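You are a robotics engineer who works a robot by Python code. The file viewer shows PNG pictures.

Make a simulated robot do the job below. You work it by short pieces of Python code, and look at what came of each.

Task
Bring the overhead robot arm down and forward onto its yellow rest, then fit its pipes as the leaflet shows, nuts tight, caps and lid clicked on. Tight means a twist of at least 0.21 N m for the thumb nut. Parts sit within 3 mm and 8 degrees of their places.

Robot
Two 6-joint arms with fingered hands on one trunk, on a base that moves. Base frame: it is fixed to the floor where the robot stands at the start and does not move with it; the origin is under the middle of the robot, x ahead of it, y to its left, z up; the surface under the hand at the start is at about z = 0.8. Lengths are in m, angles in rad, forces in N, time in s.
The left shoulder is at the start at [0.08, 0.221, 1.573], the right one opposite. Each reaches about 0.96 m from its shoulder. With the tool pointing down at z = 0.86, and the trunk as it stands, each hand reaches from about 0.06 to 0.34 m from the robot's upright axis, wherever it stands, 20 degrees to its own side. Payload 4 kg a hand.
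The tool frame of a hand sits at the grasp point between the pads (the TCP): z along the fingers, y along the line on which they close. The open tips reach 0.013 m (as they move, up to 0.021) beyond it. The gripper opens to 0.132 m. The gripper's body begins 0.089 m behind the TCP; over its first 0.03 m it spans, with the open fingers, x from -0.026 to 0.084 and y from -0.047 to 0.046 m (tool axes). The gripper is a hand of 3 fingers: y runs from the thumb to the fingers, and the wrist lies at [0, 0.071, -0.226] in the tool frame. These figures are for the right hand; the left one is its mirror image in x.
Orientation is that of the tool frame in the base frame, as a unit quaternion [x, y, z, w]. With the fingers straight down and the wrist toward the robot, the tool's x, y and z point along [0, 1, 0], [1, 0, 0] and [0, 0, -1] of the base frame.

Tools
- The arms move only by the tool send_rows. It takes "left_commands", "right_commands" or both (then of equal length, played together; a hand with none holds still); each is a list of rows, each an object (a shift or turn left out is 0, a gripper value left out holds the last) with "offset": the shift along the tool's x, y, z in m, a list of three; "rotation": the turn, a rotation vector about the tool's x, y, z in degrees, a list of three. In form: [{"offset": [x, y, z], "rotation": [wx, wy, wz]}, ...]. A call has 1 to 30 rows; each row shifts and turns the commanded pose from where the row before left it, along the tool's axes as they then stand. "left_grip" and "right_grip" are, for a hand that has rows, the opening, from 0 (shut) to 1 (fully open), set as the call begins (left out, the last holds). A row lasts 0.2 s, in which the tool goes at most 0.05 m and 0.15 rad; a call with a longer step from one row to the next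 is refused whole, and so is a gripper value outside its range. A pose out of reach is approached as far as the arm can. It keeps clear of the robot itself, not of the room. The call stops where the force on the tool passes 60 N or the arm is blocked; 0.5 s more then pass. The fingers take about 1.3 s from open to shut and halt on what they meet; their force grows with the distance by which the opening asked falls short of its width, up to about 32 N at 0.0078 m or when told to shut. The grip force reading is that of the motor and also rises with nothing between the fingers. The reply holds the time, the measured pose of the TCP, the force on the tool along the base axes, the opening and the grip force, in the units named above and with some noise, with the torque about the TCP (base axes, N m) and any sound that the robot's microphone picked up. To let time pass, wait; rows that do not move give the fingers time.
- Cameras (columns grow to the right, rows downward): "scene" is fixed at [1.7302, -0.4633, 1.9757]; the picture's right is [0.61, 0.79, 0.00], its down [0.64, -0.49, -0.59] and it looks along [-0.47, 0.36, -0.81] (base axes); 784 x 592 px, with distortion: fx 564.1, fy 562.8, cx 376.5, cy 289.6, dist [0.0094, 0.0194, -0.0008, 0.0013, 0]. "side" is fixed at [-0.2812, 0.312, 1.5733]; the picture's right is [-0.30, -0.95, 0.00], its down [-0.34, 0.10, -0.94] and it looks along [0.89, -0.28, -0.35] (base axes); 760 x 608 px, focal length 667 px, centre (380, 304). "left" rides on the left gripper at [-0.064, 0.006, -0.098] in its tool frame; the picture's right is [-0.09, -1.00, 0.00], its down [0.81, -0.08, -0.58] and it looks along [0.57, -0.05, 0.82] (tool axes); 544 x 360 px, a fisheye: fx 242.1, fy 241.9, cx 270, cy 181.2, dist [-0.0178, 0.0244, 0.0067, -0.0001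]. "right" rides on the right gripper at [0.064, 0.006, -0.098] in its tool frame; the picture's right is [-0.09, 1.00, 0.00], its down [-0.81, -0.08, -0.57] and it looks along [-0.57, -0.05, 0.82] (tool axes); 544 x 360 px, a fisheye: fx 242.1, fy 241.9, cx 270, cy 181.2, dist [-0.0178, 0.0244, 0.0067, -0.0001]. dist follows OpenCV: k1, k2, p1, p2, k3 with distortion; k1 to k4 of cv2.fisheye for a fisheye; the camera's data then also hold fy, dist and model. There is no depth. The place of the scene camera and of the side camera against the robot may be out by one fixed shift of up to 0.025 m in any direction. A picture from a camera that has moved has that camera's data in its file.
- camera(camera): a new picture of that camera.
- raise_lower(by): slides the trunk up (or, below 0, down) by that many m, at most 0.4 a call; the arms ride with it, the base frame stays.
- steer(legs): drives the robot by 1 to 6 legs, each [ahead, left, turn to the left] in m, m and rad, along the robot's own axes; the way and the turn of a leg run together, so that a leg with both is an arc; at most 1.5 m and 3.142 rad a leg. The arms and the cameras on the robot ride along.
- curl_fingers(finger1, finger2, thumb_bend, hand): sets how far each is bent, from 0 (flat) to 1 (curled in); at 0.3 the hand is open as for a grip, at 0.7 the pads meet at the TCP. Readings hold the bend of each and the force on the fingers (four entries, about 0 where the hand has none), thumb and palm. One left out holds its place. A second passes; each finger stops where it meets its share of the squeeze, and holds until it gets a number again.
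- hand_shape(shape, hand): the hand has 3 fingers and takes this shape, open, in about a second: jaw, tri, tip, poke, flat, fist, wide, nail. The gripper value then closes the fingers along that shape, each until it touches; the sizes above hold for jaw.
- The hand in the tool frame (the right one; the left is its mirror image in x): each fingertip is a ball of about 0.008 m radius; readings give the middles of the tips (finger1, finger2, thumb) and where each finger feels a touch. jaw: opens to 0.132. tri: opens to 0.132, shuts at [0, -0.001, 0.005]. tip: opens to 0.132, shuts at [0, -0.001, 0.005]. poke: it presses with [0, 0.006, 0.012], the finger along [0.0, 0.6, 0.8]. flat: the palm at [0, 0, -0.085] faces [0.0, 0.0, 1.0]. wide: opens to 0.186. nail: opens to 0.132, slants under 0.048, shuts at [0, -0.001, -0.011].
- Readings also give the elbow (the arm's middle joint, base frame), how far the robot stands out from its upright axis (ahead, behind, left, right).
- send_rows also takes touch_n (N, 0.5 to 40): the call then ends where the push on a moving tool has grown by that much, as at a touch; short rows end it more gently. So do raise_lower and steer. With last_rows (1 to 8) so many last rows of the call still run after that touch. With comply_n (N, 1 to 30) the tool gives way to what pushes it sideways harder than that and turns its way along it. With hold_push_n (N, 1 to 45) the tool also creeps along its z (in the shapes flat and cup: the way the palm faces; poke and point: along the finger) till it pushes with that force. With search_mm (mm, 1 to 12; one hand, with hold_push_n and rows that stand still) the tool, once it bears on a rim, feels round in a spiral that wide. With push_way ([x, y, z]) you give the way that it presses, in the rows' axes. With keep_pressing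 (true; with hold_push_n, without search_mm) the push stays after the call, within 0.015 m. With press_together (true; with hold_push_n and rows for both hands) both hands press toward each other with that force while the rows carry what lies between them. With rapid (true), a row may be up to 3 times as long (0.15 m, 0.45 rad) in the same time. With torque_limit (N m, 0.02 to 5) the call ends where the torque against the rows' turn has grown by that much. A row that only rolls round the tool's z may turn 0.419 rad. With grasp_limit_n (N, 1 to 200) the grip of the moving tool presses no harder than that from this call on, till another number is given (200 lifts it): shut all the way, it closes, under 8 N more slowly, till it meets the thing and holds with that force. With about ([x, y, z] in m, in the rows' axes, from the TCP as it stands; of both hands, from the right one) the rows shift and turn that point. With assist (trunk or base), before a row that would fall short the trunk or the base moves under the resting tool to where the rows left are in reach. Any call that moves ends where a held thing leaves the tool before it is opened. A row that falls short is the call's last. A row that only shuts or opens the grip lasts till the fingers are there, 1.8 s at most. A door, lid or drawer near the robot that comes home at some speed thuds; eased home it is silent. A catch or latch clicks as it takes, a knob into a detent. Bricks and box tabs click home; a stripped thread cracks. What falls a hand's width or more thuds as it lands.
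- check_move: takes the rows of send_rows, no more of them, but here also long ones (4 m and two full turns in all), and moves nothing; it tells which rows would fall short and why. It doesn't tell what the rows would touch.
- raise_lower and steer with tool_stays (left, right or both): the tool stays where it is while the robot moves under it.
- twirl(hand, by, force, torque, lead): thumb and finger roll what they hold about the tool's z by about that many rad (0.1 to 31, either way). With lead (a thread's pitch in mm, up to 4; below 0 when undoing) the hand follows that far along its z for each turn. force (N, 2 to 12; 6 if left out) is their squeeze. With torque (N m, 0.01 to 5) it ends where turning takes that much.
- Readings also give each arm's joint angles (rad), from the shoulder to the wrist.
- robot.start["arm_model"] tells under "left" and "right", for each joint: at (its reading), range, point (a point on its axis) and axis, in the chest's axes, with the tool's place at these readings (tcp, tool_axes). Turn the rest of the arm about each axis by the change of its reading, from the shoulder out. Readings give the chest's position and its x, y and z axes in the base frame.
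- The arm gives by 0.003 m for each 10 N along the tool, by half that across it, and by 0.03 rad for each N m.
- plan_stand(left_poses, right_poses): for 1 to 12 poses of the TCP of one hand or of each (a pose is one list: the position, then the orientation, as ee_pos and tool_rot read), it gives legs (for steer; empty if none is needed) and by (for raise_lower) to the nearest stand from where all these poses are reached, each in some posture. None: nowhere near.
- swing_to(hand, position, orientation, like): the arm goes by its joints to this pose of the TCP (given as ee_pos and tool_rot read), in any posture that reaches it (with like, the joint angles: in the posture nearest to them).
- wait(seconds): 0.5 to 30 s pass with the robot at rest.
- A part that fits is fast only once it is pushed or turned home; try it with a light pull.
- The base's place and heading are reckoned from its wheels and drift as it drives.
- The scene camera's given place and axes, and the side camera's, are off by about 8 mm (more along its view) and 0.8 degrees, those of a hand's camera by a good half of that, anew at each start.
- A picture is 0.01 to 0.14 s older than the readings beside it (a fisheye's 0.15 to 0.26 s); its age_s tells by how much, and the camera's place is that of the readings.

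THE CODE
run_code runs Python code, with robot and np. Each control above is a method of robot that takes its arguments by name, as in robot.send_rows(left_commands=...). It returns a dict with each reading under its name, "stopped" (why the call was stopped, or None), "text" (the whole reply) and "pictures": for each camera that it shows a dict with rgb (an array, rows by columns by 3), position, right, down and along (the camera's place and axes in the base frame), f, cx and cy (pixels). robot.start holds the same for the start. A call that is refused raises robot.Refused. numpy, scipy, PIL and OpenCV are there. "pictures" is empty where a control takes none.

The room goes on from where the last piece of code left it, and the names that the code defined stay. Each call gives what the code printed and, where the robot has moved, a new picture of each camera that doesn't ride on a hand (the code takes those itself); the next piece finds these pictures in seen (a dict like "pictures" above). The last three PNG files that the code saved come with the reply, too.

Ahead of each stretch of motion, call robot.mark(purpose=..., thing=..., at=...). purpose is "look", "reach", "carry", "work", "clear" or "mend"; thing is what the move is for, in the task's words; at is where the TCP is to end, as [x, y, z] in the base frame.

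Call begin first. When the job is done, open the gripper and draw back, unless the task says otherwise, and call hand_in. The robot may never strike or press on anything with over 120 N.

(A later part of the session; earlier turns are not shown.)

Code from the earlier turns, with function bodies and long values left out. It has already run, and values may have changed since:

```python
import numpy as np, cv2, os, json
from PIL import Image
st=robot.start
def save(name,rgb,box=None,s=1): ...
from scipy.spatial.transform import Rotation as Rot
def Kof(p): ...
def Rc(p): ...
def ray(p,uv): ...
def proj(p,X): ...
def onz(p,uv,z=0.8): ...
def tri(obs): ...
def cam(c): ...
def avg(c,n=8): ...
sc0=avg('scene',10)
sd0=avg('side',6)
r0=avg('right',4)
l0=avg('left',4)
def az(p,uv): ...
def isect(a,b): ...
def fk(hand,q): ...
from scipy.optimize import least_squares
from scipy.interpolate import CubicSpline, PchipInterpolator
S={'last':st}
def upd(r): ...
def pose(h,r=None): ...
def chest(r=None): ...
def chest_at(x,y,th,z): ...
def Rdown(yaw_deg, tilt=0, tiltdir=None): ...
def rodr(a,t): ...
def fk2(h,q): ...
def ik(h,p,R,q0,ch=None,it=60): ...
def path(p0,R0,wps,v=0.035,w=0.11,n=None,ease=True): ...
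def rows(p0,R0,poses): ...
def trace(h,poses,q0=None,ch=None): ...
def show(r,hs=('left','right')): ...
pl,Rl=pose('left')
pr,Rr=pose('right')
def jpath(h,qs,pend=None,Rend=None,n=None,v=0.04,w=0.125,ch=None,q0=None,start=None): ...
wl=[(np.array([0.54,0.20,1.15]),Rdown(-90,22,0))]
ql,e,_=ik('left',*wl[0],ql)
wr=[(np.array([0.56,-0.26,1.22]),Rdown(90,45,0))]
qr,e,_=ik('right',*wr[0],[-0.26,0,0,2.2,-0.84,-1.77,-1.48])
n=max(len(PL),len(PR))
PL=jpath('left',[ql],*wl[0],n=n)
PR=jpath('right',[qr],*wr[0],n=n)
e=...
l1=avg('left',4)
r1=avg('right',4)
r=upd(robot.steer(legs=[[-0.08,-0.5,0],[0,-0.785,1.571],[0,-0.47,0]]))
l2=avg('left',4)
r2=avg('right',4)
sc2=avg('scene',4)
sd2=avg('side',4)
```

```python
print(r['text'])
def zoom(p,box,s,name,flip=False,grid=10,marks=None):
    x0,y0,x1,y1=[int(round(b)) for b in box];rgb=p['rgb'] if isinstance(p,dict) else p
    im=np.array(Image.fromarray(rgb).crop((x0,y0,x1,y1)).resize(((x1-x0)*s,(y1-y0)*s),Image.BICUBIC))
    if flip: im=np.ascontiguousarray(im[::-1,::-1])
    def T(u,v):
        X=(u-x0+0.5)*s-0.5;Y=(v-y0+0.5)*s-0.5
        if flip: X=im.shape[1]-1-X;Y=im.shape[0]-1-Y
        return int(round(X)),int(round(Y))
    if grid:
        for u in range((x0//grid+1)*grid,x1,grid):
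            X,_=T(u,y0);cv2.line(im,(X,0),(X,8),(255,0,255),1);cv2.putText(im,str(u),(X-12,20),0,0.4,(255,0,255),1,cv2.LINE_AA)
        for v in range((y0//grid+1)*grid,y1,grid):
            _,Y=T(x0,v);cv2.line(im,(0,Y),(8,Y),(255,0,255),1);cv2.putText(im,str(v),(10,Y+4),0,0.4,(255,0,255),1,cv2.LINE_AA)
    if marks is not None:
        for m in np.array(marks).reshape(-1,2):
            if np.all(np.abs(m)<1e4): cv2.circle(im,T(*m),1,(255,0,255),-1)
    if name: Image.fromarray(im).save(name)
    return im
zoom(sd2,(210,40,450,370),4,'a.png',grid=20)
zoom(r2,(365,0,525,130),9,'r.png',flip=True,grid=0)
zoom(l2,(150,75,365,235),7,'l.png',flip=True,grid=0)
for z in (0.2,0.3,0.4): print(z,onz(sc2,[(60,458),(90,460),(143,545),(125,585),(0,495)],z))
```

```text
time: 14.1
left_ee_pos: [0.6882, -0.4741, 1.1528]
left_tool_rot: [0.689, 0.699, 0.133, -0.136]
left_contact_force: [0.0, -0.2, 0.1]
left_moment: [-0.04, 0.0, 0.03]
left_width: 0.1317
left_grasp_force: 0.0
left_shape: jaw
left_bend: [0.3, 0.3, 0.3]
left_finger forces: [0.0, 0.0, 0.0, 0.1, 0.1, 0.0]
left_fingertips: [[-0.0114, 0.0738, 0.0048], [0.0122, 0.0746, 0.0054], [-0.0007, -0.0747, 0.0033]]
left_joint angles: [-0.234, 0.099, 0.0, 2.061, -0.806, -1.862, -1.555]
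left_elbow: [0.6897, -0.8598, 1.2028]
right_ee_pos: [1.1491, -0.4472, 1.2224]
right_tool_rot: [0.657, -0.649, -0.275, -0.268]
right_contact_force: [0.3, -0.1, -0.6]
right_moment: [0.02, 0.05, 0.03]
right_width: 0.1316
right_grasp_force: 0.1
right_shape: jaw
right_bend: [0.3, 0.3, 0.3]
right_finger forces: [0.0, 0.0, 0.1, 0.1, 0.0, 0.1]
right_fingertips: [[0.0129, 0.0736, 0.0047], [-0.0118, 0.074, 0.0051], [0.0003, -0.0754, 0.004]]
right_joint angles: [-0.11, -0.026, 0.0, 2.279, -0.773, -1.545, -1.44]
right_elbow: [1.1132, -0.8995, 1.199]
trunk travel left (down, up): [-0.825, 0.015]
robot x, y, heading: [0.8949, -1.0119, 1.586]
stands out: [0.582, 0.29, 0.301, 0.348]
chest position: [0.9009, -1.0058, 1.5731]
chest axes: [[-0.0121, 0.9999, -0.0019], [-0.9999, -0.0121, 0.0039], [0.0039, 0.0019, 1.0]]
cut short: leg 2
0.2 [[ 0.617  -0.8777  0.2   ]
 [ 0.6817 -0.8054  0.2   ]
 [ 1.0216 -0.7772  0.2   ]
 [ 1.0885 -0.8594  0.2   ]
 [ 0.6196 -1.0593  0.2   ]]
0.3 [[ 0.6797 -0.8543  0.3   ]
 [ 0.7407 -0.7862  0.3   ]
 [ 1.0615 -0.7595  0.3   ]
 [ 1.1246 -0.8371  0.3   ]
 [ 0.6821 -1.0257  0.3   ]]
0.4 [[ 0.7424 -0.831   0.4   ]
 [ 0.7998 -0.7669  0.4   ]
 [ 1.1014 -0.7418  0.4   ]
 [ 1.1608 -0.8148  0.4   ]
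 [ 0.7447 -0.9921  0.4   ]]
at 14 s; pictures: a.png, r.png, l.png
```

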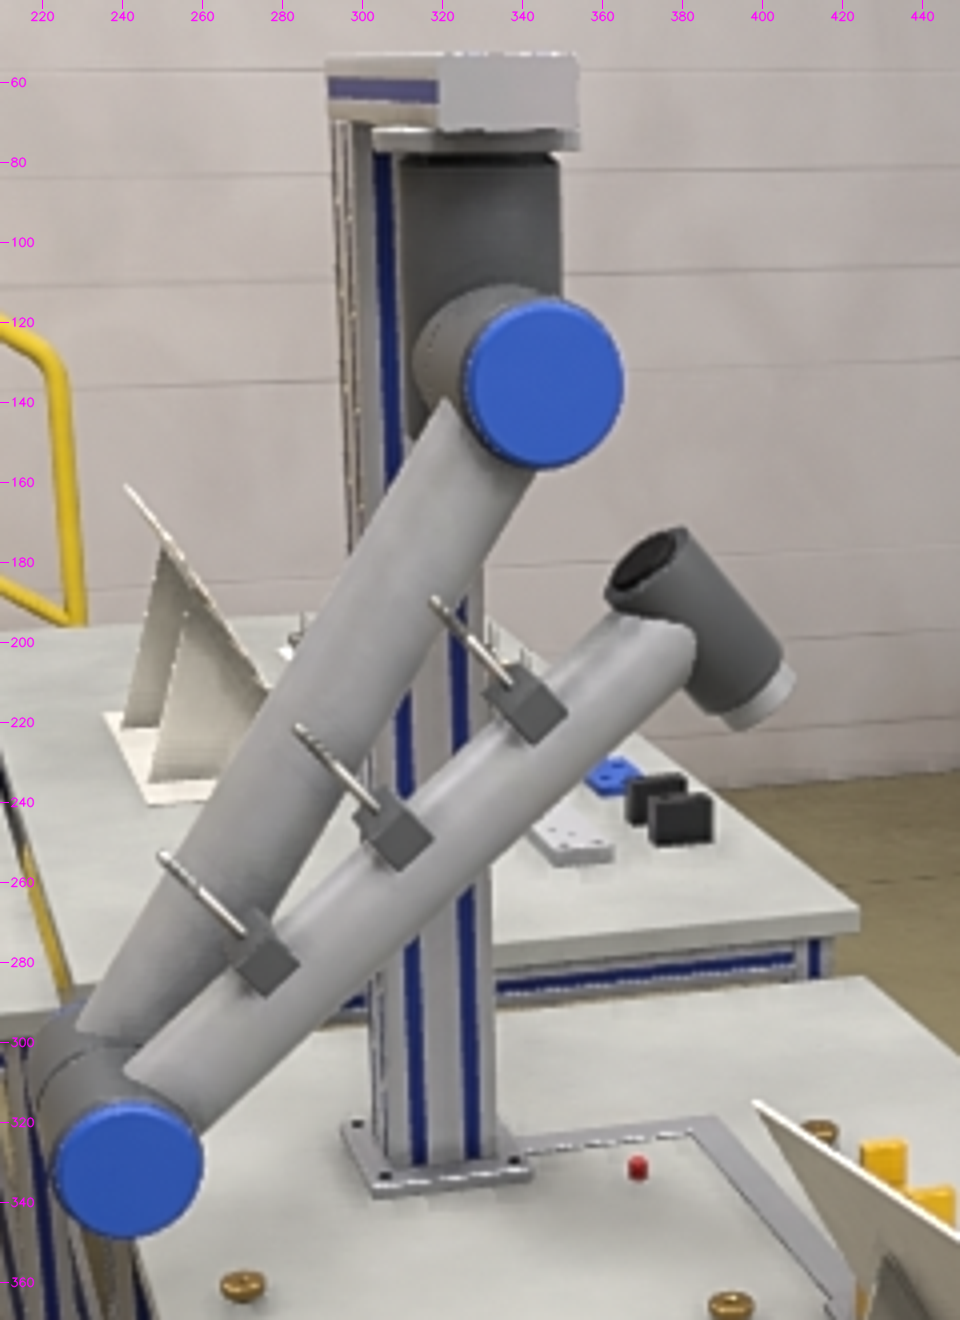

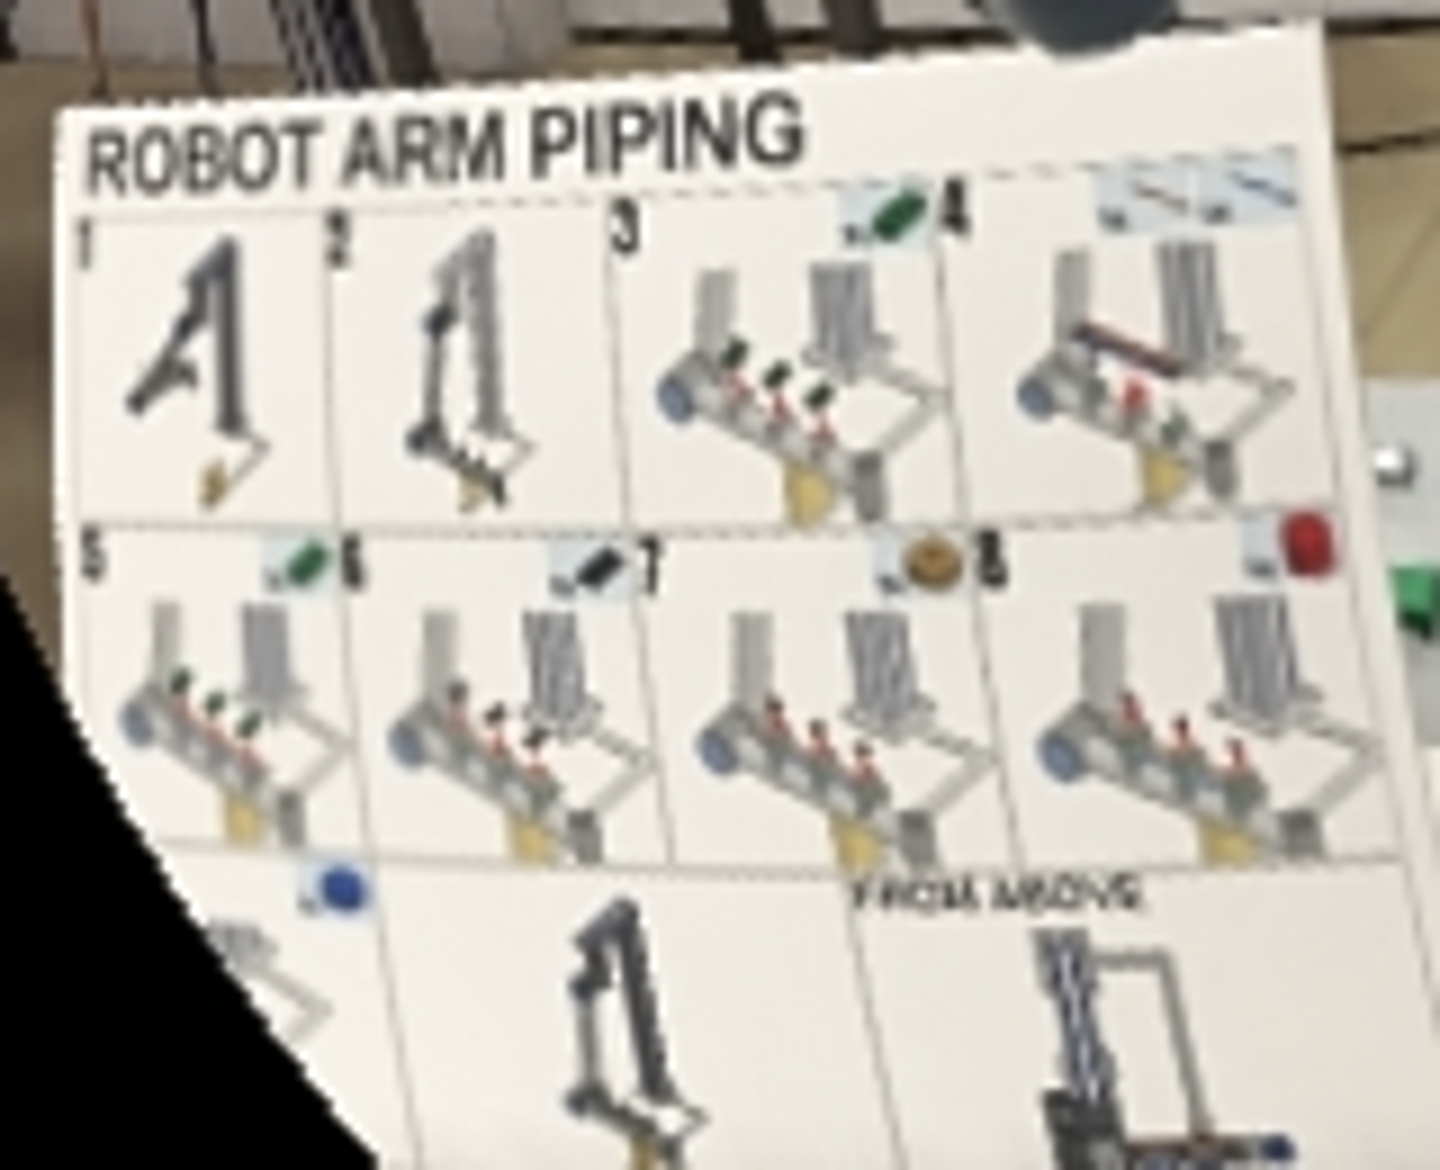

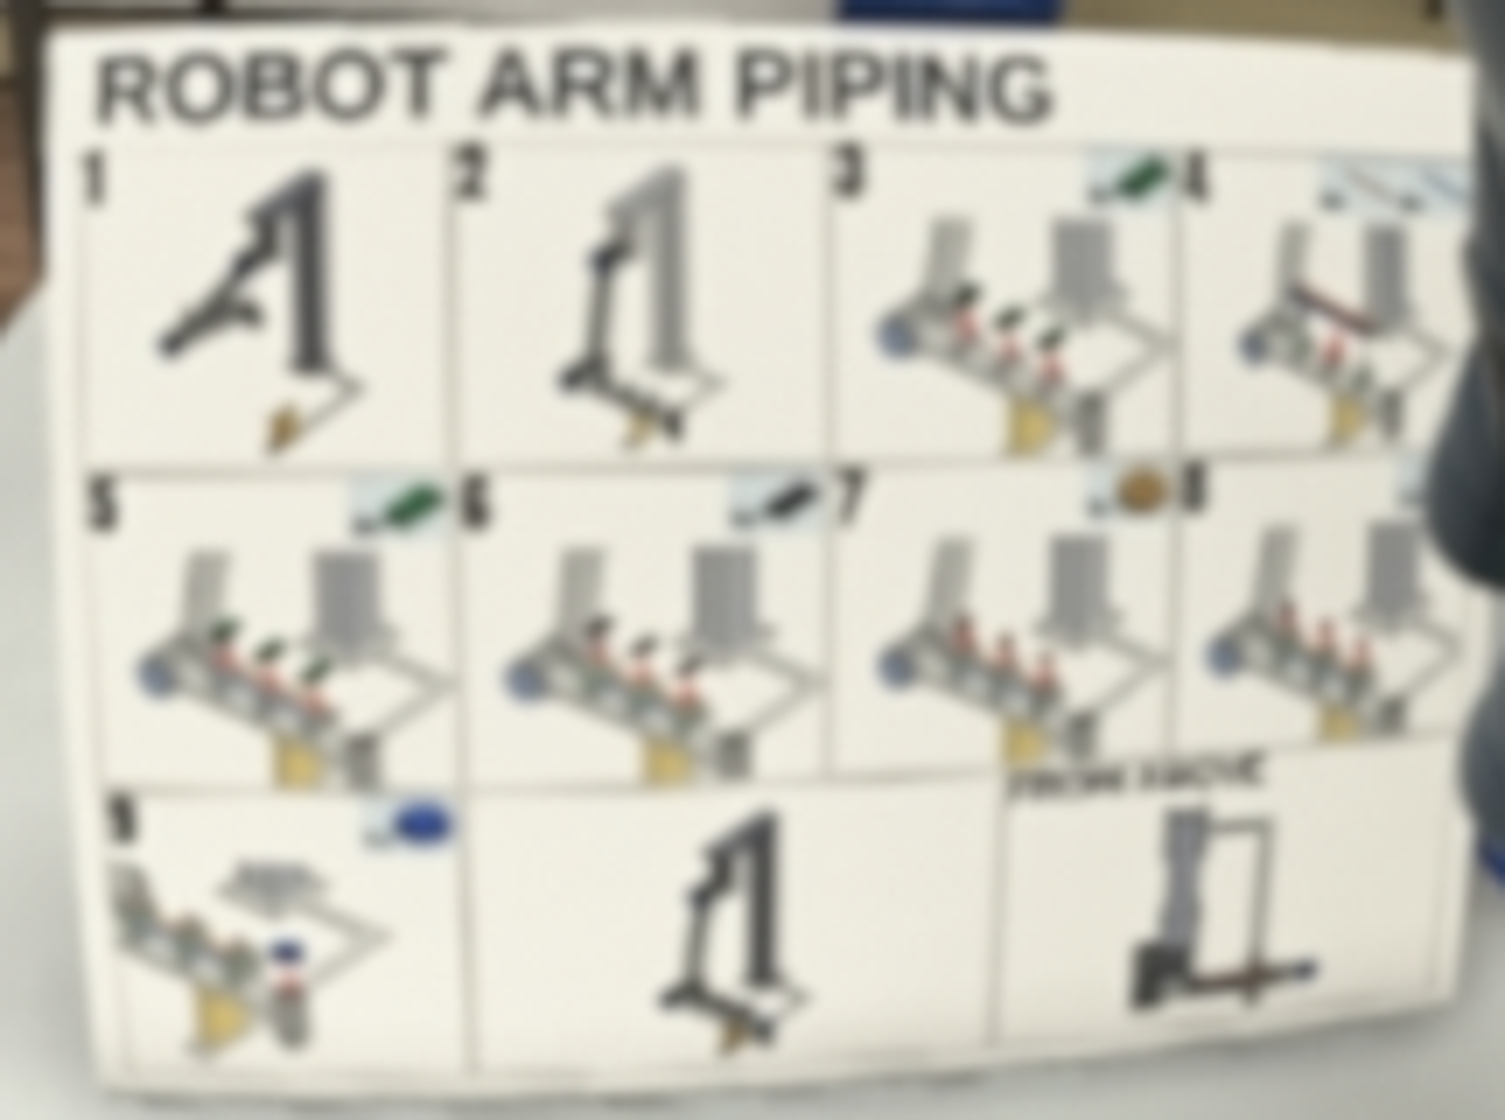

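```python
def feat(rgb,kind):
    a=rgb.astype(np.float32)+8;R,G,B=a[...,0],a[...,1],a[...,2];s=R+G+B
    if kind=='red': return (R-G)/s*3
    if kind=='blue': return (B-R)/s*3
    if kind=='green': return (G-R)/s*3
    if kind=='brass': return (R-B)/s*3
    if kind=='dark': return -s/3/255
def blob(p,uv,rad,kind,s=6,frac=0.5,ret=False):
    u,v=uv;x0,y0=int(u-rad),int(v-rad);x1,y1=int(u+rad+1),int(v+rad+1);Hh,Ww=p['rgb'].shape[:2]
    x0,y0,x1,y1=max(x0,0),max(y0,0),min(x1,Ww),min(y1,Hh)
    if x1-x0<5 or y1-y0<5: return None
    c=p['rgb'][y0:y1,x0:x1].astype(np.float32)
    if kind=='dark': f=-c.mean(2)
    else:
        R,G,B=c[...,0],c[...,1],c[...,2]
        f={'red':R-G,'blue':B-R,'green':G-R,'brass':R-B}[kind]
    f=cv2.resize(f,None,fx=s,fy=s,interpolation=cv2.INTER_CUBIC)
    bg=np.median(np.r_[f[0],f[-1],f[:,0],f[:,-1]]);pk=np.percentile(f,99)
    if pk-bg<18: return None
    m=(f>bg+frac*(pk-bg)).astype(np.uint8)
    cs,_=cv2.findContours(m,cv2.RETR_EXTERNAL,cv2.CHAIN_APPROX_NONE)
    cs=[k for k in cs if cv2.contourArea(k)>s*s*3]
    if not cs: return None
    ctr=np.array([(u-x0+.5)*s,(v-y0+.5)*s])
    k=min(cs,key=lambda k:np.linalg.norm(k[:,0].mean(0)-ctr))
    hull=cv2.convexHull(k);kk=k[:,0]
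    if kk.min()<=0 or kk[:,0].max()>=f.shape[1]-1 or kk[:,1].max()>=f.shape[0]-1: return None
    Mo=cv2.moments(hull);c=np.array([Mo['m10'],Mo['m01']])/Mo['m00']
    out=(c+.5)/s-.5+[x0,y0]
    return (out,(kk+.5)/s-.5+[x0,y0]) if ret else out
LM={'cap1':('red',(333,309),.807,.01),'cap2':('red',(387,462),.807,.01),'cap3':('red',(250,530),.807,.01),
'nut1':('brass',(324,376),.806,.016),'nut2':('brass',(335,517),.806,.016),'nut3':('brass',(456,345),.806,.016),
'lid':('blue',(283,321),.806,.03),'pl1':('dark',(137,285),.803,.03),'pl2':('dark',(190,374),.803,.03),'pl3':('dark',(266,198),.803,.03),
'g1':('green',(154,323),.807,.03),'g2':('green',(416,304),.807,.03),'g3':('green',(328,270),.807,.03),'g4':('green',(344,246),.807,.03),'g5':('green',(303,244),.807,.03)}
X0={k:onz(sc0,v[1],v[2])+[0.017,0.004,0] for k,v in LM.items()}
X0['g6']=onz(sd0,(385,491),.807)+[0.0,-0.005,0];LM['g6']=('green',None,.807,.03)
views={'sc0':('scene',0,sc0),'sd2':('side',0,sd2),'l0':('left',0,l0),'r0':('right',0,r0),'l1':('left',0,l1),'r1':('right',0,r1),'l2':('left',1,l2),'r2':('right',1,r2)}
OBS=[];tiles=[]
for vn,(c,s_,p) in views.items():
    for k,X in X0.items():
        if (X-p['position'])@p['along']<0.02: continue
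        uv=LM[k][1] if (vn=='sc0' and LM[k][1]) else proj(p,X)
        if not(0<uv[0]<p['rgb'].shape[1] and 0<uv[1]<p['rgb'].shape[0]): continue
        rad=p['f']*(LM[k][3]*1.3+0.018)/np.linalg.norm(X-p['position'])+3
        b=blob(p,uv,rad,LM[k][0],frac=0.4)
        if b is None: continue
        OBS.append([vn,k,b]);h=int(rad)
        t=cv2.resize(zoom(p,(b[0]-h,b[1]-h,b[0]+h,b[1]+h),6,None,grid=0,marks=[b]),(120,120),interpolation=cv2.INTER_AREA)
        cv2.putText(t,f'{len(OBS)-1} {vn} {k}',(2,12),0,0.42,(255,0,255),1,cv2.LINE_AA);tiles.append(t)
def sheet(tiles,name,cols=11):
    tiles=list(tiles)
    while len(tiles)%cols: tiles.append(np.zeros_like(tiles[0]))
    Image.fromarray(np.vstack([np.hstack(tiles[i:i+cols]) for i in range(0,len(tiles),cols)])).save(name)
sheet(tiles,'a.png')
```

```text
at 14 s; pictures: a.png
```

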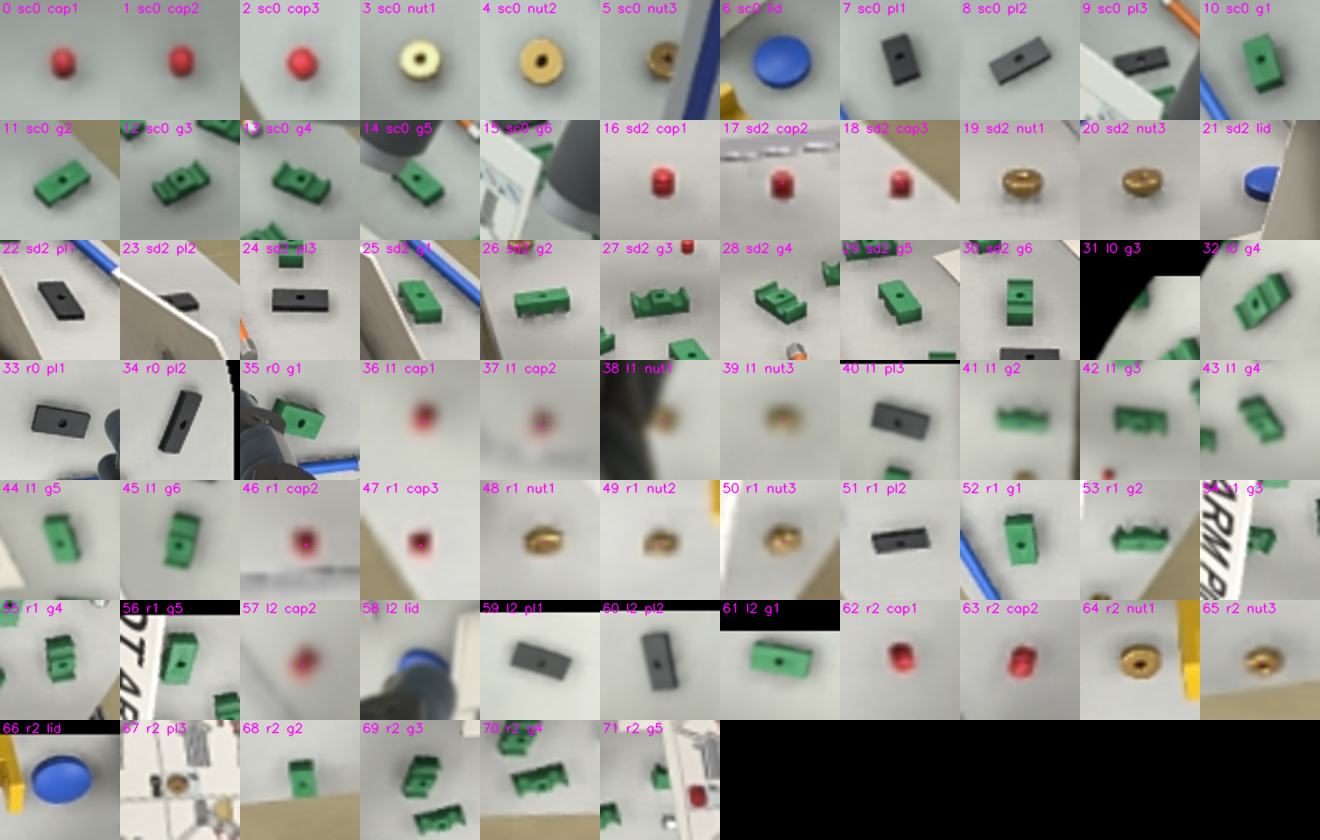

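```python
bad={5,14,15,21,23,31,35,38,54,58,67,71}
OB=[o for i,o in enumerate(OBS) if i not in bad]
def fl(X,Y,s): return (543-((X+.5)/s-.5),359-((Y+.5)/s-.5))
ex=[('sd2','shcap',blob(sd2,(345,135),26,'blue')),('sd2','elcap',blob(sd2,(241,332),24,'blue')),
('r1','shcap',blob(r1,fl(380,190,2),19,'blue')),('l1','elcap',blob(l1,fl(573,248,2),20,'blue'))]
def corner(p,uv,w=3):
    g=cv2.cvtColor(p['rgb'],cv2.COLOR_RGB2GRAY);c=np.float32([[uv]])
    cv2.cornerSubPix(g,c,(w,w),(-1,-1),(3,30,0.01));return c[0,0].astype(float)
for vn,k,uv in [('sc0','lfTL',(160.5,131)),('sc0','lfTR',(274.5,215)),('sd2','lfTR',(398.5,315)),('sd2','lfTL',(531,403)),('l2','lfTL',fl(464,324,2.5)),('r2','lfTL',fl(63,605,2.5)),('r2','lfTR',fl(415,582,2.5)),('r1','lfTR',fl(388,462,2)),
  ('sc0','tcA',(48,223)),('r0','tcA',(125,214)),('l2','tcA',fl(184,831,2.5)),('sc0','tcB',(261,127)),('l0','tcB',(454,144))]:
    ex.append((vn,k,corner(views[vn][2],uv)))
for vn,k,uv in [('sc0','bA',(427,446.5)),('sc0','bB',(461.5,486.5)),('sc0','bC',(495,458)),('sd2','bA',(338,329.5)),('r2','bA',fl(978,737,2.5)),('r2','bB',fl(1054,714,2.5)),('r2','bD',fl(944,694,2.5)),('sd2','bD',(305.5,333.3)),('sd2','bC',(298.5,320))]:
    ex.append((vn,k,blob(views[vn][2],uv,3.5,'dark',frac=.6)))
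ex=[list(e) for e in ex if e[2] is not None]
tiles=[]
for i,(vn,k,b) in enumerate(ex):
    h=24 if 'cap' in k else 10
    t=cv2.resize(zoom(views[vn][2],(b[0]-h,b[1]-h,b[0]+h,b[1]+h),8,None,grid=0,marks=[b]),(160,160),interpolation=cv2.INTER_AREA)
    cv2.putText(t,f'{i} {vn} {k}',(2,12),0,0.42,(255,0,255),1,cv2.LINE_AA);tiles.append(t)
sheet(tiles,'a.png',8)
```

```text
at 14 s; pictures: a.png
```

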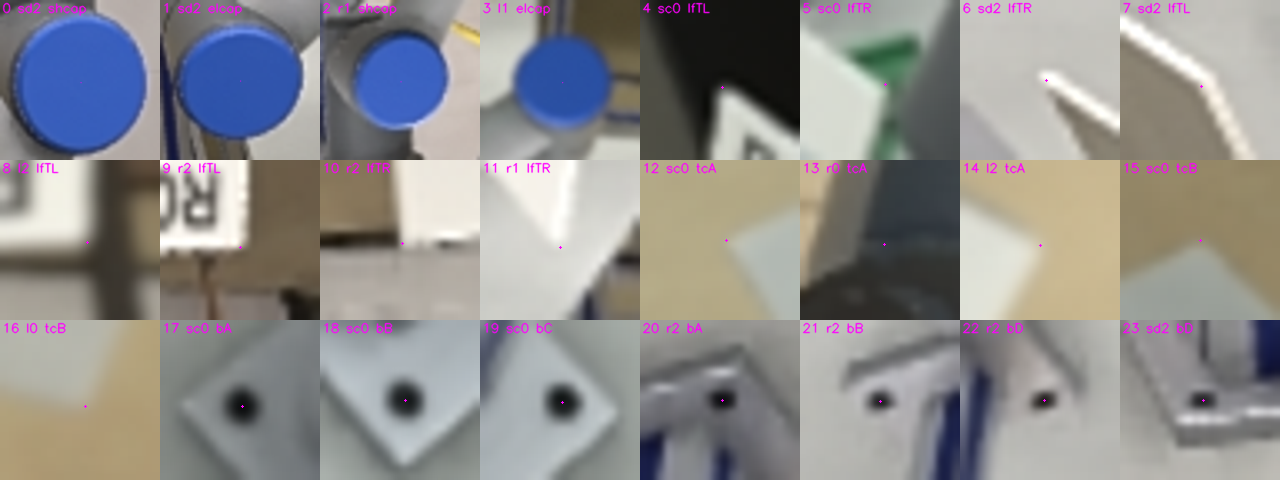

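```python
OB+= [e for i,e in enumerate(ex) if i not in (13,5)]
def corr(p,m,d=None):
    """m: mount corr (3 shift,3 rot in camera axes); d: drift (dx,dy,dth about (1.0,-0.2))"""
    q=dict(p);R=Rot.from_matrix(Rc(p)).as_matrix();o=p['position']+R@m[:3];R=R@Rot.from_rotvec(m[3:6]).as_matrix()
    if d is not None:
        Rz=Rot.from_euler('z',d[2]).as_matrix();c=np.array([1.0,-0.2,0]);o=Rz@(o-c)+c+[d[0],d[1],0];R=Rz@R
    q['position']=o;q['right'],q['down'],q['along']=R.T;return q
CAMS=['scene','side','left','right']
ZP={k:v[2] for k,v in LM.items()};ZP.update(tcA=0.8,tcB=0.8)
def BA(OB,views,init=None,verbose=True):
    names=sorted({o[1] for o in OB});ns=max(v[1] for v in views.values())
    Xi=[]
    for k in names:
        if init and k in init['X']: Xi.append(init['X'][k]);continue
        ob=[(views[o[0]][2],o[2]) for o in OB if o[1]==k]
        Xi.append(tri(ob)[0] if len(ob)>1 and k not in ZP else onz(ob[0][0],ob[0][1],ZP.get(k,0.81)))
    x0=np.r_[np.zeros(24+3*ns+1),np.ravel(Xi)]
    byv={vn:([names.index(o[1]) for o in OB if o[0]==vn],np.array([o[2] for o in OB if o[0]==vn]),np.array([o[3] if len(o)>3 else 0.35 for o in OB if o[0]==vn])) for vn in views}
    def un(x): return {c:x[6*i:6*i+6] for i,c in enumerate(CAMS)},[None]+[x[24+3*i:27+3*i] for i in range(ns)],x[24+3*ns],x[25+3*ns:].reshape(-1,3)
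    def res(x,raw=False):
        m,d,tz,X=un(x);out=[];rw={}
        for vn,(c,s_,p) in views.items():
            ii,uv,sg=byv[vn]
            if not ii: continue
            e=(proj(corr(p,m[c],d[s_]),X[ii]).reshape(-1,2)-uv);rw[vn]=(ii,e);out.append((e/sg[:,None]).ravel())
        if raw: return rw
        for c in CAMS: out.append(m[c]/(np.array([.015]*3+[.012]*3) if c in('scene','side') else np.array([.003]*3+[.006]*3)))
        for k in d[1:]: out.append(k/[.05,.05,.05])
        out.append([tz/0.005])
        out.append([(X[i,2]-ZP[k]-tz)/0.001 for i,k in enumerate(names) if k in ZP])
        out.append(1e-3*(X-np.array(Xi)).ravel())
        return np.concatenate(out)
    s=least_squares(res,x0,loss='soft_l1',x_scale=0.01);m,d,tz,X=un(s.x)
    if verbose:
        for c in CAMS: print(c,m[c][:3]*1000,np.degrees(m[c][3:]))
        print('drift',d,'table dz',tz)
        for vn,(ii,e) in res(s.x,True).items(): print(vn,'rms',np.sqrt((e**2).mean()).round(2),[(names[i],k.round(1).tolist()) for i,k in zip(ii,e) if np.linalg.norm(k)>0.8])
    return dict(m=m,d=d,tz=tz,X=dict(zip(names,X)))
B=BA(OB,views)
for k,v in B['X'].items(): print(k,v)
```

```text
scene [32.6282 -4.7321  0.928 ] [-0.4279 -0.4298  0.3904]
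side [-2.5756  6.1214 -5.3579] [ 0.0506 -0.056   0.0885]
left [-7.9864 10.8987  1.1211] [-0.2905  0.4261 -0.5392]
right [-0.5106 -0.3009 -2.6484] [-0.1419  0.1915  0.4829]
drift [None, array([ 0.004 , -0.0058, -0.0137])] table dz 0.0031996108851624168
sc0 rms 0.16 []
sd2 rms 0.22 [('lfTR', [-0.8, -0.4])]
l0 rms 0.14 []
r0 rms 0.36 []
l1 rms 0.36 [('g5', [0.4, -1.0])]
r1 rms 0.27 []
l2 rms 0.61 [('pl1', [-1.1, 0.7]), ('pl2', [-1.3, 0.3])]
r2 rms 0.24 []
bA [ 1.4681 -0.0995  0.8133]
bB [ 1.574  -0.0992  0.8129]
bC [ 1.5735 -0.0034  0.8119]
bD [ 1.4679 -0.0039  0.8134]
cap1 [ 1.0538 -0.0528  0.81  ]
cap2 [ 1.4404 -0.1854  0.8085]
cap3 [ 1.3808 -0.4794  0.8092]
elcap [1.0775 0.2081 1.004 ]
g1 [ 0.8185 -0.4225  0.8115]
g2 [1.1732 0.1206 0.8109]
g3 [0.9457 0.0071 0.8105]
g4 [0.9065 0.0895 0.8107]
g5 [0.8289 0.0049 0.8125]
g6 [0.7033 0.0007 0.8101]
lfTL [ 0.5028 -0.1688  1.0675]
lfTR [ 0.9211 -0.0957  1.0654]
lid [ 1.0073 -0.17    0.8093]
nut1 [ 1.1959 -0.1761  0.8097]
nut2 [ 1.4633 -0.3341  0.8092]
nut3 [1.3238 0.1208 0.8094]
pl1 [ 0.6795 -0.4056  0.8053]
pl2 [ 0.9973 -0.418   0.8044]
pl3 [0.6196 0.0184 0.806 ]
shcap [ 1.157  -0.0538  1.4023]
tcA [ 0.3224 -0.5165  0.8031]
tcB [0.3249 0.1725 0.8031]
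at 14 s; pictures: none, as the robot has not moved
```

```python
def tipsw(h,r=None):
    r=r or S['last'];p,R=pose(h,r);return np.array(r[h+'_fingertips'])@R.T+p
def circ(p,X,rad,n=24):
    v=X-p['position'];v/=np.linalg.norm(v);a=np.cross(v,[0.3,0.5,0.8]);a/=np.linalg.norm(a);b=np.cross(v,a)
    t=np.linspace(0,2*np.pi,n,endpoint=False);return proj(p,X+rad*(np.outer(np.cos(t),a)+np.outer(np.sin(t),b)))
def drawpts(im,box,s,pts,col,flip=False,r=1):
    for u,v in np.array(pts).reshape(-1,2):
        X=(u-box[0]+.5)*s-.5;Y=(v-box[1]+.5)*s-.5
        if flip: X=im.shape[1]-1-X;Y=im.shape[0]-1-Y
        if abs(X)<1e4 and abs(Y)<1e4: cv2.circle(im,(int(round(X)),int(round(Y))),r,col,-1)
ims=[]
for h,p in (('left',l2),('right',r2)):
    T=tipsw(h);row=[]
    for t in (T[:2].mean(0),T[2]):
        c=proj(p,t);box=[int(c[0])-45,int(c[1])-45,int(c[0])+45,int(c[1])+45]
        im=zoom(p,box,7,None,grid=10)
        for X in T:
            drawpts(im,box,7,circ(p,X,.008),(255,0,0));drawpts(im,box,7,circ(corr(p,B['m'][h]),X,.008),(0,255,0))
        row.append(im)
    ims.append(np.hstack(row))
save('a.png',np.vstack(ims))
```

```text
at 14 s; pictures: a.png
```

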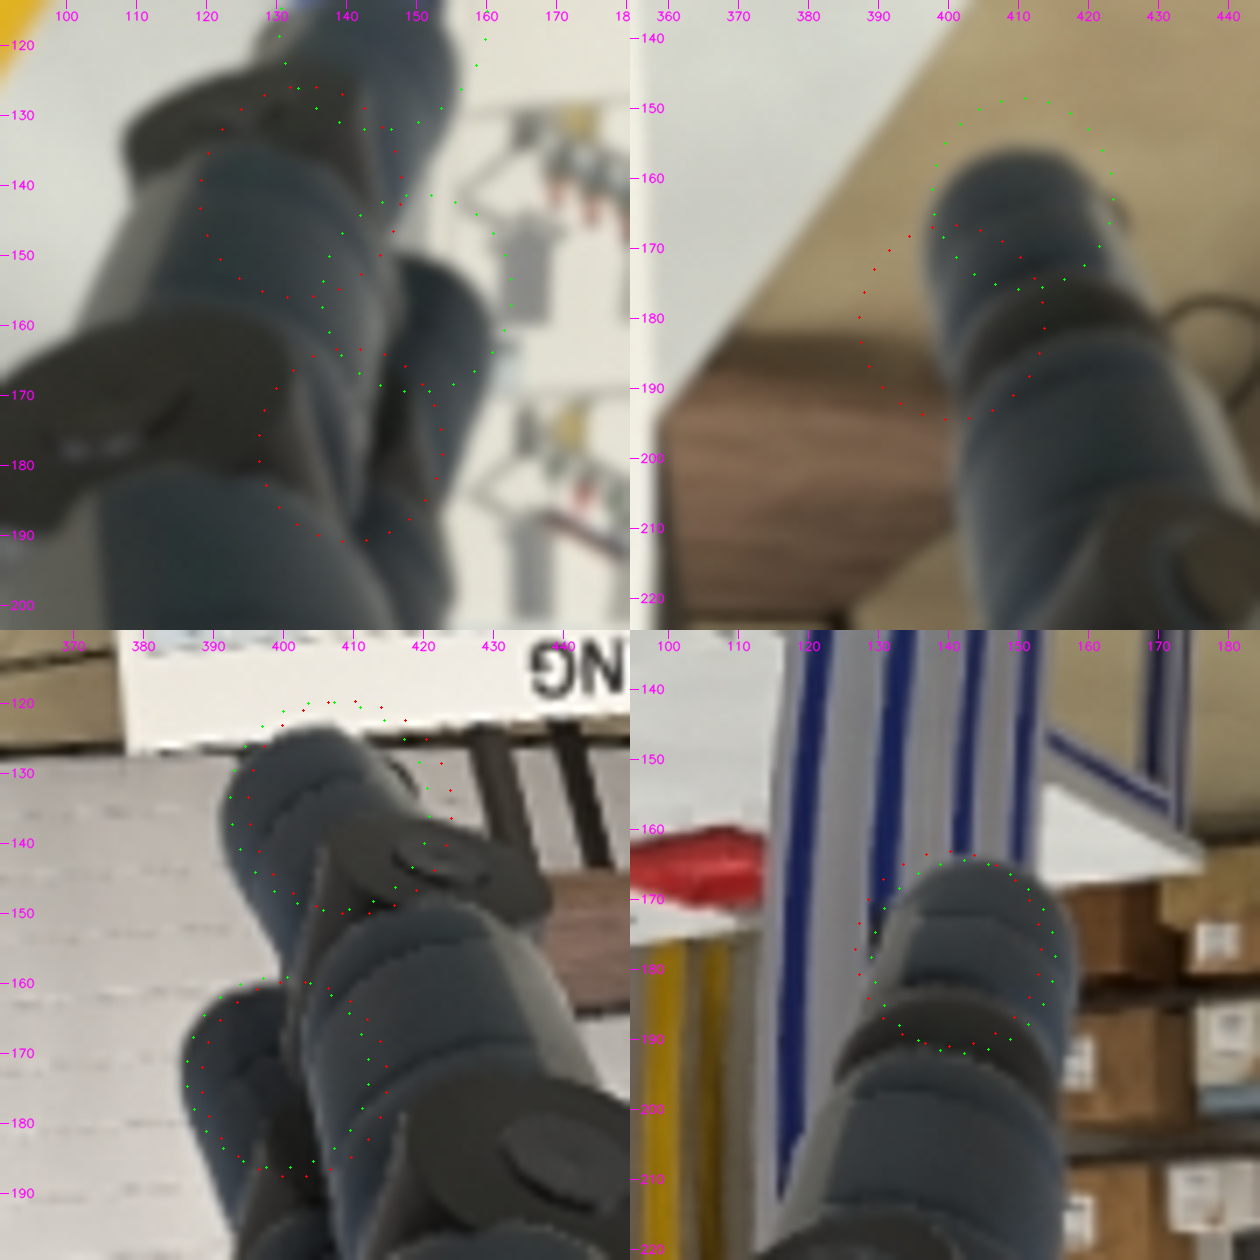

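```python
TIPN={'right':np.array([[0.012,0.074,0.005],[-0.012,0.074,0.005],[0,-0.075,0.004]])};TIPN['left']=TIPN['right']*[-1,1,1]
def toolcam(h,p,r=None):
    t,R=pose(h,r);q=dict(p);q['position']=R.T@(p['position']-t);q['right'],q['down'],q['along']=(R.T@Rc(p)).T;return q
TC={'left':toolcam('left',l2),'right':toolcam('right',r2)}
for h in TC: print(h,TC[h]['position'],Rc(TC[h]).T.round(4).tolist())
def edgepts(p,c,angs,r0=9,r1=19):
    g=cv2.cvtColor(p['rgb'],cv2.COLOR_RGB2GRAY).astype(np.float32);out=[]
    from scipy.ndimage import map_coordinates
    for a in np.radians(angs):
        t=np.arange(r0,r1,0.1);d=np.array([np.cos(a),-np.sin(a)]);P=np.array(c)+np.outer(t,d)
        v=map_coordinates(g,[P[:,1],P[:,0]],order=3);gr=np.gradient(v);i=gr.argmax()
        if gr[i]>1.0: out.append(P[i])
    return np.array(out)
TE={'left':[],'right':[]}
for h,p,i,c,angs in [('left',l2,2,(410,169.5),range(50,190,10)),('left',l0,1,(147.8,163.5),range(-10,85,10)),('left',l0,0,(141.5,126),range(-10,130,10)),
                     ('right',r2,2,(144.5,177.5),range(20,100,10)),('right',r1,2,(144.5,177.5),range(0,130,10)),('right',r2,1,(398.5,174),range(95,190,10)),('right',r0,0,(405.3,138),range(60,190,10))]:
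    E=edgepts(p,c,list(angs));TE[h].append((i,E))
def tipres(h,m,rad=0.0078):
    q=corr(TC[h],m);out=[]
    T=0.5*(TIPN[h]+np.array(st[h+'_fingertips']))
    for i,E in TE[h]:
        v=ray(q,E);w=T[i]-q['position'];out.append(np.linalg.norm(np.cross(v,w),axis=1)-rad)
    return np.concatenate(out)
for h in TE:
    s=least_squares(lambda x:np.r_[tipres(h,np.r_[x[:3],B['m'][h][3:]],x[3])/0.0003],np.r_[B['m'][h][:3],0.008],loss='soft_l1');print(h,s.x*1000,np.sqrt((s.fun**2).mean())*0.3)
```

```text
left [-0.0652  0.0069 -0.0989] [[-0.0937, -0.9955, -0.0012], [0.8133, -0.0758, -0.5768], [0.5742, -0.0551, 0.8168]]
right [ 0.0628  0.0055 -0.0992] [[-0.0929, 0.9957, 0.0022], [-0.815, -0.0748, -0.5746], [-0.5719, -0.0551, 0.8185]]
left [-6.7852  6.6735  0.8964  7.3225] 0.5709871242766301
right [-1.1673 -0.1665 -6.2199  7.5231] 0.9417173531412536
at 14 s; pictures: none, as the robot has not moved
```

```python
ps=[cam('right') for _ in range(6)]
print(np.array([np.r_[p['position'],p['along']] for p in ps]))
print(pose('right')[0]+pose('right')[1]@[0.064,0.006,-0.098])
for h,p,rr in (('left',l0,st),('right',r0,st),('left',st['pictures']['left'],st),('right',st['pictures']['right'],st)):
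    q=toolcam(h,p,rr);print(h,q['position'],Rc(q).T.round(4).tolist())
```

```text
[[ 1.1454 -0.5619  1.2479  0.0403  0.9843 -0.172 ]
 [ 1.1454 -0.5619  1.2479  0.0403  0.9843 -0.172 ]
 [ 1.1454 -0.5619  1.2479  0.0403  0.9843 -0.172 ]
 [ 1.1454 -0.5619  1.2479  0.0403  0.9843 -0.172 ]
 [ 1.1454 -0.5619  1.2479  0.0403  0.9843 -0.172 ]
 [ 1.1454 -0.5619  1.2479  0.0403  0.9843 -0.172 ]]
[ 1.1448 -0.5619  1.2462]
left [-0.064   0.0055 -0.0993] [[-0.0931, -0.9957, -0.0001], [0.8135, -0.076, -0.5766], [0.5741, -0.0538, 0.8171]]
right [ 0.0638  0.007  -0.0996] [[-0.0925, 0.9957, 0.0004], [-0.8146, -0.0755, -0.5751], [-0.5727, -0.0535, 0.8181]]
left [-0.064   0.0055 -0.0993] [[-0.0931, -0.9957, -0.0001], [0.8135, -0.076, -0.5766], [0.5741, -0.0538, 0.8171]]
right [ 0.0638  0.007  -0.0996] [[-0.0925, 0.9957, 0.0004], [-0.8146, -0.0755, -0.5751], [-0.5727, -0.0535, 0.8181]]
at 14 s; pictures: none, as the robot has not moved
```

```python
for h,sg in (('left',-1),('right',1)):
    TC[h]['position']=np.array([sg*0.064,0.0062,-0.0992])
    R=Rot.from_matrix(np.array([[-0.0928,sg*0.9957,0],[-sg*0.8142,-0.0757,-0.5757],[-sg*0.5732,-0.0539,0.8177]]).T).as_matrix()
    TC[h]['right'],TC[h]['down'],TC[h]['along']=R.T
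def BA(OB,views,init=None,verbose=True):
    names=sorted({o[1] for o in OB});ns=max(v[1] for v in views.values())
    Xi=[]
    for k in names:
        if init and k in init['X']: Xi.append(init['X'][k]);continue
        ob=[(views[o[0]][2],o[2]) for o in OB if o[1]==k]
        Xi.append(tri(ob)[0] if len(ob)>1 and k not in ZP else onz(ob[0][0],ob[0][1],ZP.get(k,0.81)))
    vs=[vn for vn in views if views[vn][0] in('left','right')];nv=len(vs)
    x0=np.r_[np.zeros(24+3*ns+1+6*nv),np.ravel(Xi)]
    if init: x0[:24]=np.concatenate([init['m'][c] for c in CAMS])
    byv={vn:([names.index(o[1]) for o in OB if o[0]==vn],np.array([o[2] for o in OB if o[0]==vn]),np.array([o[3] if len(o)>3 else 0.35 for o in OB if o[0]==vn])) for vn in views}
    def un(x):
        k=25+3*ns
        return {c:x[6*i:6*i+6] for i,c in enumerate(CAMS)},[None]+[x[24+3*i:27+3*i] for i in range(ns)],x[24+3*ns],dict(zip(vs,x[k:k+6*nv].reshape(-1,6))),x[k+6*nv:].reshape(-1,3)
    rob=lambda e:e/(1+(e/2)**2)**.25
    def res(x,raw=False):
        m,d,tz,pv,X=un(x);out=[];rw={}
        for vn,(c,s_,p) in views.items():
            ii,uv,sg=byv[vn]
            if not ii: continue
            e=(proj(corr(p,m[c]+pv.get(vn,0),d[s_]),X[ii]).reshape(-1,2)-uv);rw[vn]=(ii,e);out.append(rob((e/sg[:,None]).ravel()))
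        if raw: return rw
        for c in CAMS: out.append(m[c]/(np.array([.02]*3+[.012]*3) if c in('scene','side') else np.array([.005]*3+[.007]*3)))
        for h in TE: out.append(rob(tipres(h,m[h],0.0075)/0.0015))
        for k in d[1:]: out.append(k/[.05,.05,.05])
        for k in pv.values(): out.append(k/np.array([.0008]*3+[.002]*3))
        out.append([tz/0.004])
        out.append([(X[i,2]-ZP[k]-tz)/0.001 for i,k in enumerate(names) if k in ZP])
        out.append(1e-2*(X-np.array(Xi)).ravel())
        return np.concatenate(out)
    s=least_squares(res,x0,x_scale=0.01);m,d,tz,pv,X=un(s.x)
    if verbose:
        for c in CAMS: print(c,m[c][:3]*1000,np.degrees(m[c][3:]))
        print('drift',d,'table dz',tz)
        for vn,(ii,e) in res(s.x,True).items(): print(vn,'rms',np.sqrt((e**2).mean()).round(2),(pv[vn]*1000).round(1) if vn in pv else '',[(names[i],k.round(1).tolist()) for i,k in zip(ii,e) if np.linalg.norm(k)>0.9])
    return dict(m=m,d=d,tz=tz,pv=pv,X=dict(zip(names,X)))
B=BA(OB,views,B)
for k,v in B['X'].items(): print(k,v)
def CV(vn):
    c,s_,p=views[vn];return corr(p,B['m'][c]+B['pv'].get(vn,0),B['d'][s_])
SC,SD,R2,R1,L1,L2=[CV(k) for k in('sc0','sd2','r2','r1','l1','l2')]
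def onx(p,uv,x):
    v=ray(p,uv);o=p['position'];return o+v*(x-o[0])/v[0]
z4=lambda X,Y:(210+(X+.5)/4-.5,40+(Y+.5)/4-.5)
print('flange',tri([(SD,z4(764,700)),(R2,fl(607,378,2.5))]))
print('housing top',tri([(SD,z4(645,563)),(SC,(314.5,181.3))]))
for n,uv in dict(s1=(163,856),s2=(298,729),s3=(434,601),s1b=(243,933),s3b=(512,685)).items(): print(n,onx(SD,z4(*uv),1.122))
zoom(SC,(235,320,310,410),12,'a.png');zoom(R2,(240,0,350,50),12,'b.png',flip=True)
```

```text
scene [19.3113 -5.0185 -2.3572] [-0.5312  0.0043  0.5117]
side [-9.2068  8.772  -8.5684] [0.1248 0.3048 0.0849]
left [-6.372   5.0017  0.8957] [-0.6901  0.0349 -0.4512]
right [-1.1095  1.1186 -4.7666] [-0.0702 -0.0918  0.3687]
drift [None, array([ 0.0016, -0.0074, -0.0147])] table dz 0.0018230668902864476
sc0 rms 0.14  []
sd2 rms 0.14  []
l0 rms 0.12 [-0.2  0.8  0.2 -1.4  0.1 -1.4] []
r0 rms 0.16 [-0.3  0.8  0.7 -1.6 -1.9  0.3] []
l1 rms 0.12 [ 0.4 -0.2  0.2  0.4  1.3  0.3] []
r1 rms 0.18 [-0.3 -0.4  0.3 -0.5 -0.1  0.5] []
l2 rms 0.37 [-1.   0.8 -0.3 -0.8 -1.8 -0.6] [('pl2', [-1.0, 0.5])]
r2 rms 0.14 [ 0.9 -0.5 -0.3  2.1  2.   1.1] []
bA [ 1.4677 -0.1051  0.8124]
bB [ 1.5739 -0.1054  0.8122]
bC [ 1.5738 -0.0087  0.8098]
bD [ 1.4678 -0.0093  0.8123]
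cap1 [ 1.053  -0.056   0.8084]
cap2 [ 1.4398 -0.1914  0.8082]
cap3 [ 1.3785 -0.4856  0.8086]
elcap [1.0774 0.206  1.0027]
g1 [ 0.8171 -0.4258  0.8104]
g2 [1.1736 0.117  0.8094]
g3 [0.945  0.0047 0.8088]
g4 [0.9067 0.087  0.8089]
g5 [0.8298 0.003  0.8098]
g6 [0.7007 0.0005 0.809 ]
lfTL [ 0.5022 -0.1698  1.0659]
lfTR [ 0.92   -0.0989  1.0648]
lid [ 1.0058 -0.1735  0.8077]
nut1 [ 1.195  -0.1807  0.8087]
nut2 [ 1.4617 -0.3406  0.8081]
nut3 [1.3244 0.1164 0.808 ]
pl1 [ 0.6779 -0.408   0.8037]
pl2 [ 0.9959 -0.4213  0.8035]
pl3 [0.6181 0.0184 0.8038]
shcap [ 1.1588 -0.0568  1.4022]
tcA [ 0.3242 -0.5152  0.802 ]
tcB [0.3279 0.1716 0.8018]
flange (array([ 1.1164, -0.1711,  1.2278]), [0.0005, 0.0005])
housing top (array([ 1.1169, -0.0987,  1.3092]), [0.0024, 0.0024])
s1 [1.122  0.1707 1.1638]
s2 [1.122  0.0939 1.2284]
s3 [1.122  0.0166 1.2935]
s1b [1.122  0.1301 1.1161]
s3b [ 1.122  -0.0257  1.2446]
at 14 s; pictures: a.png, b.png
```

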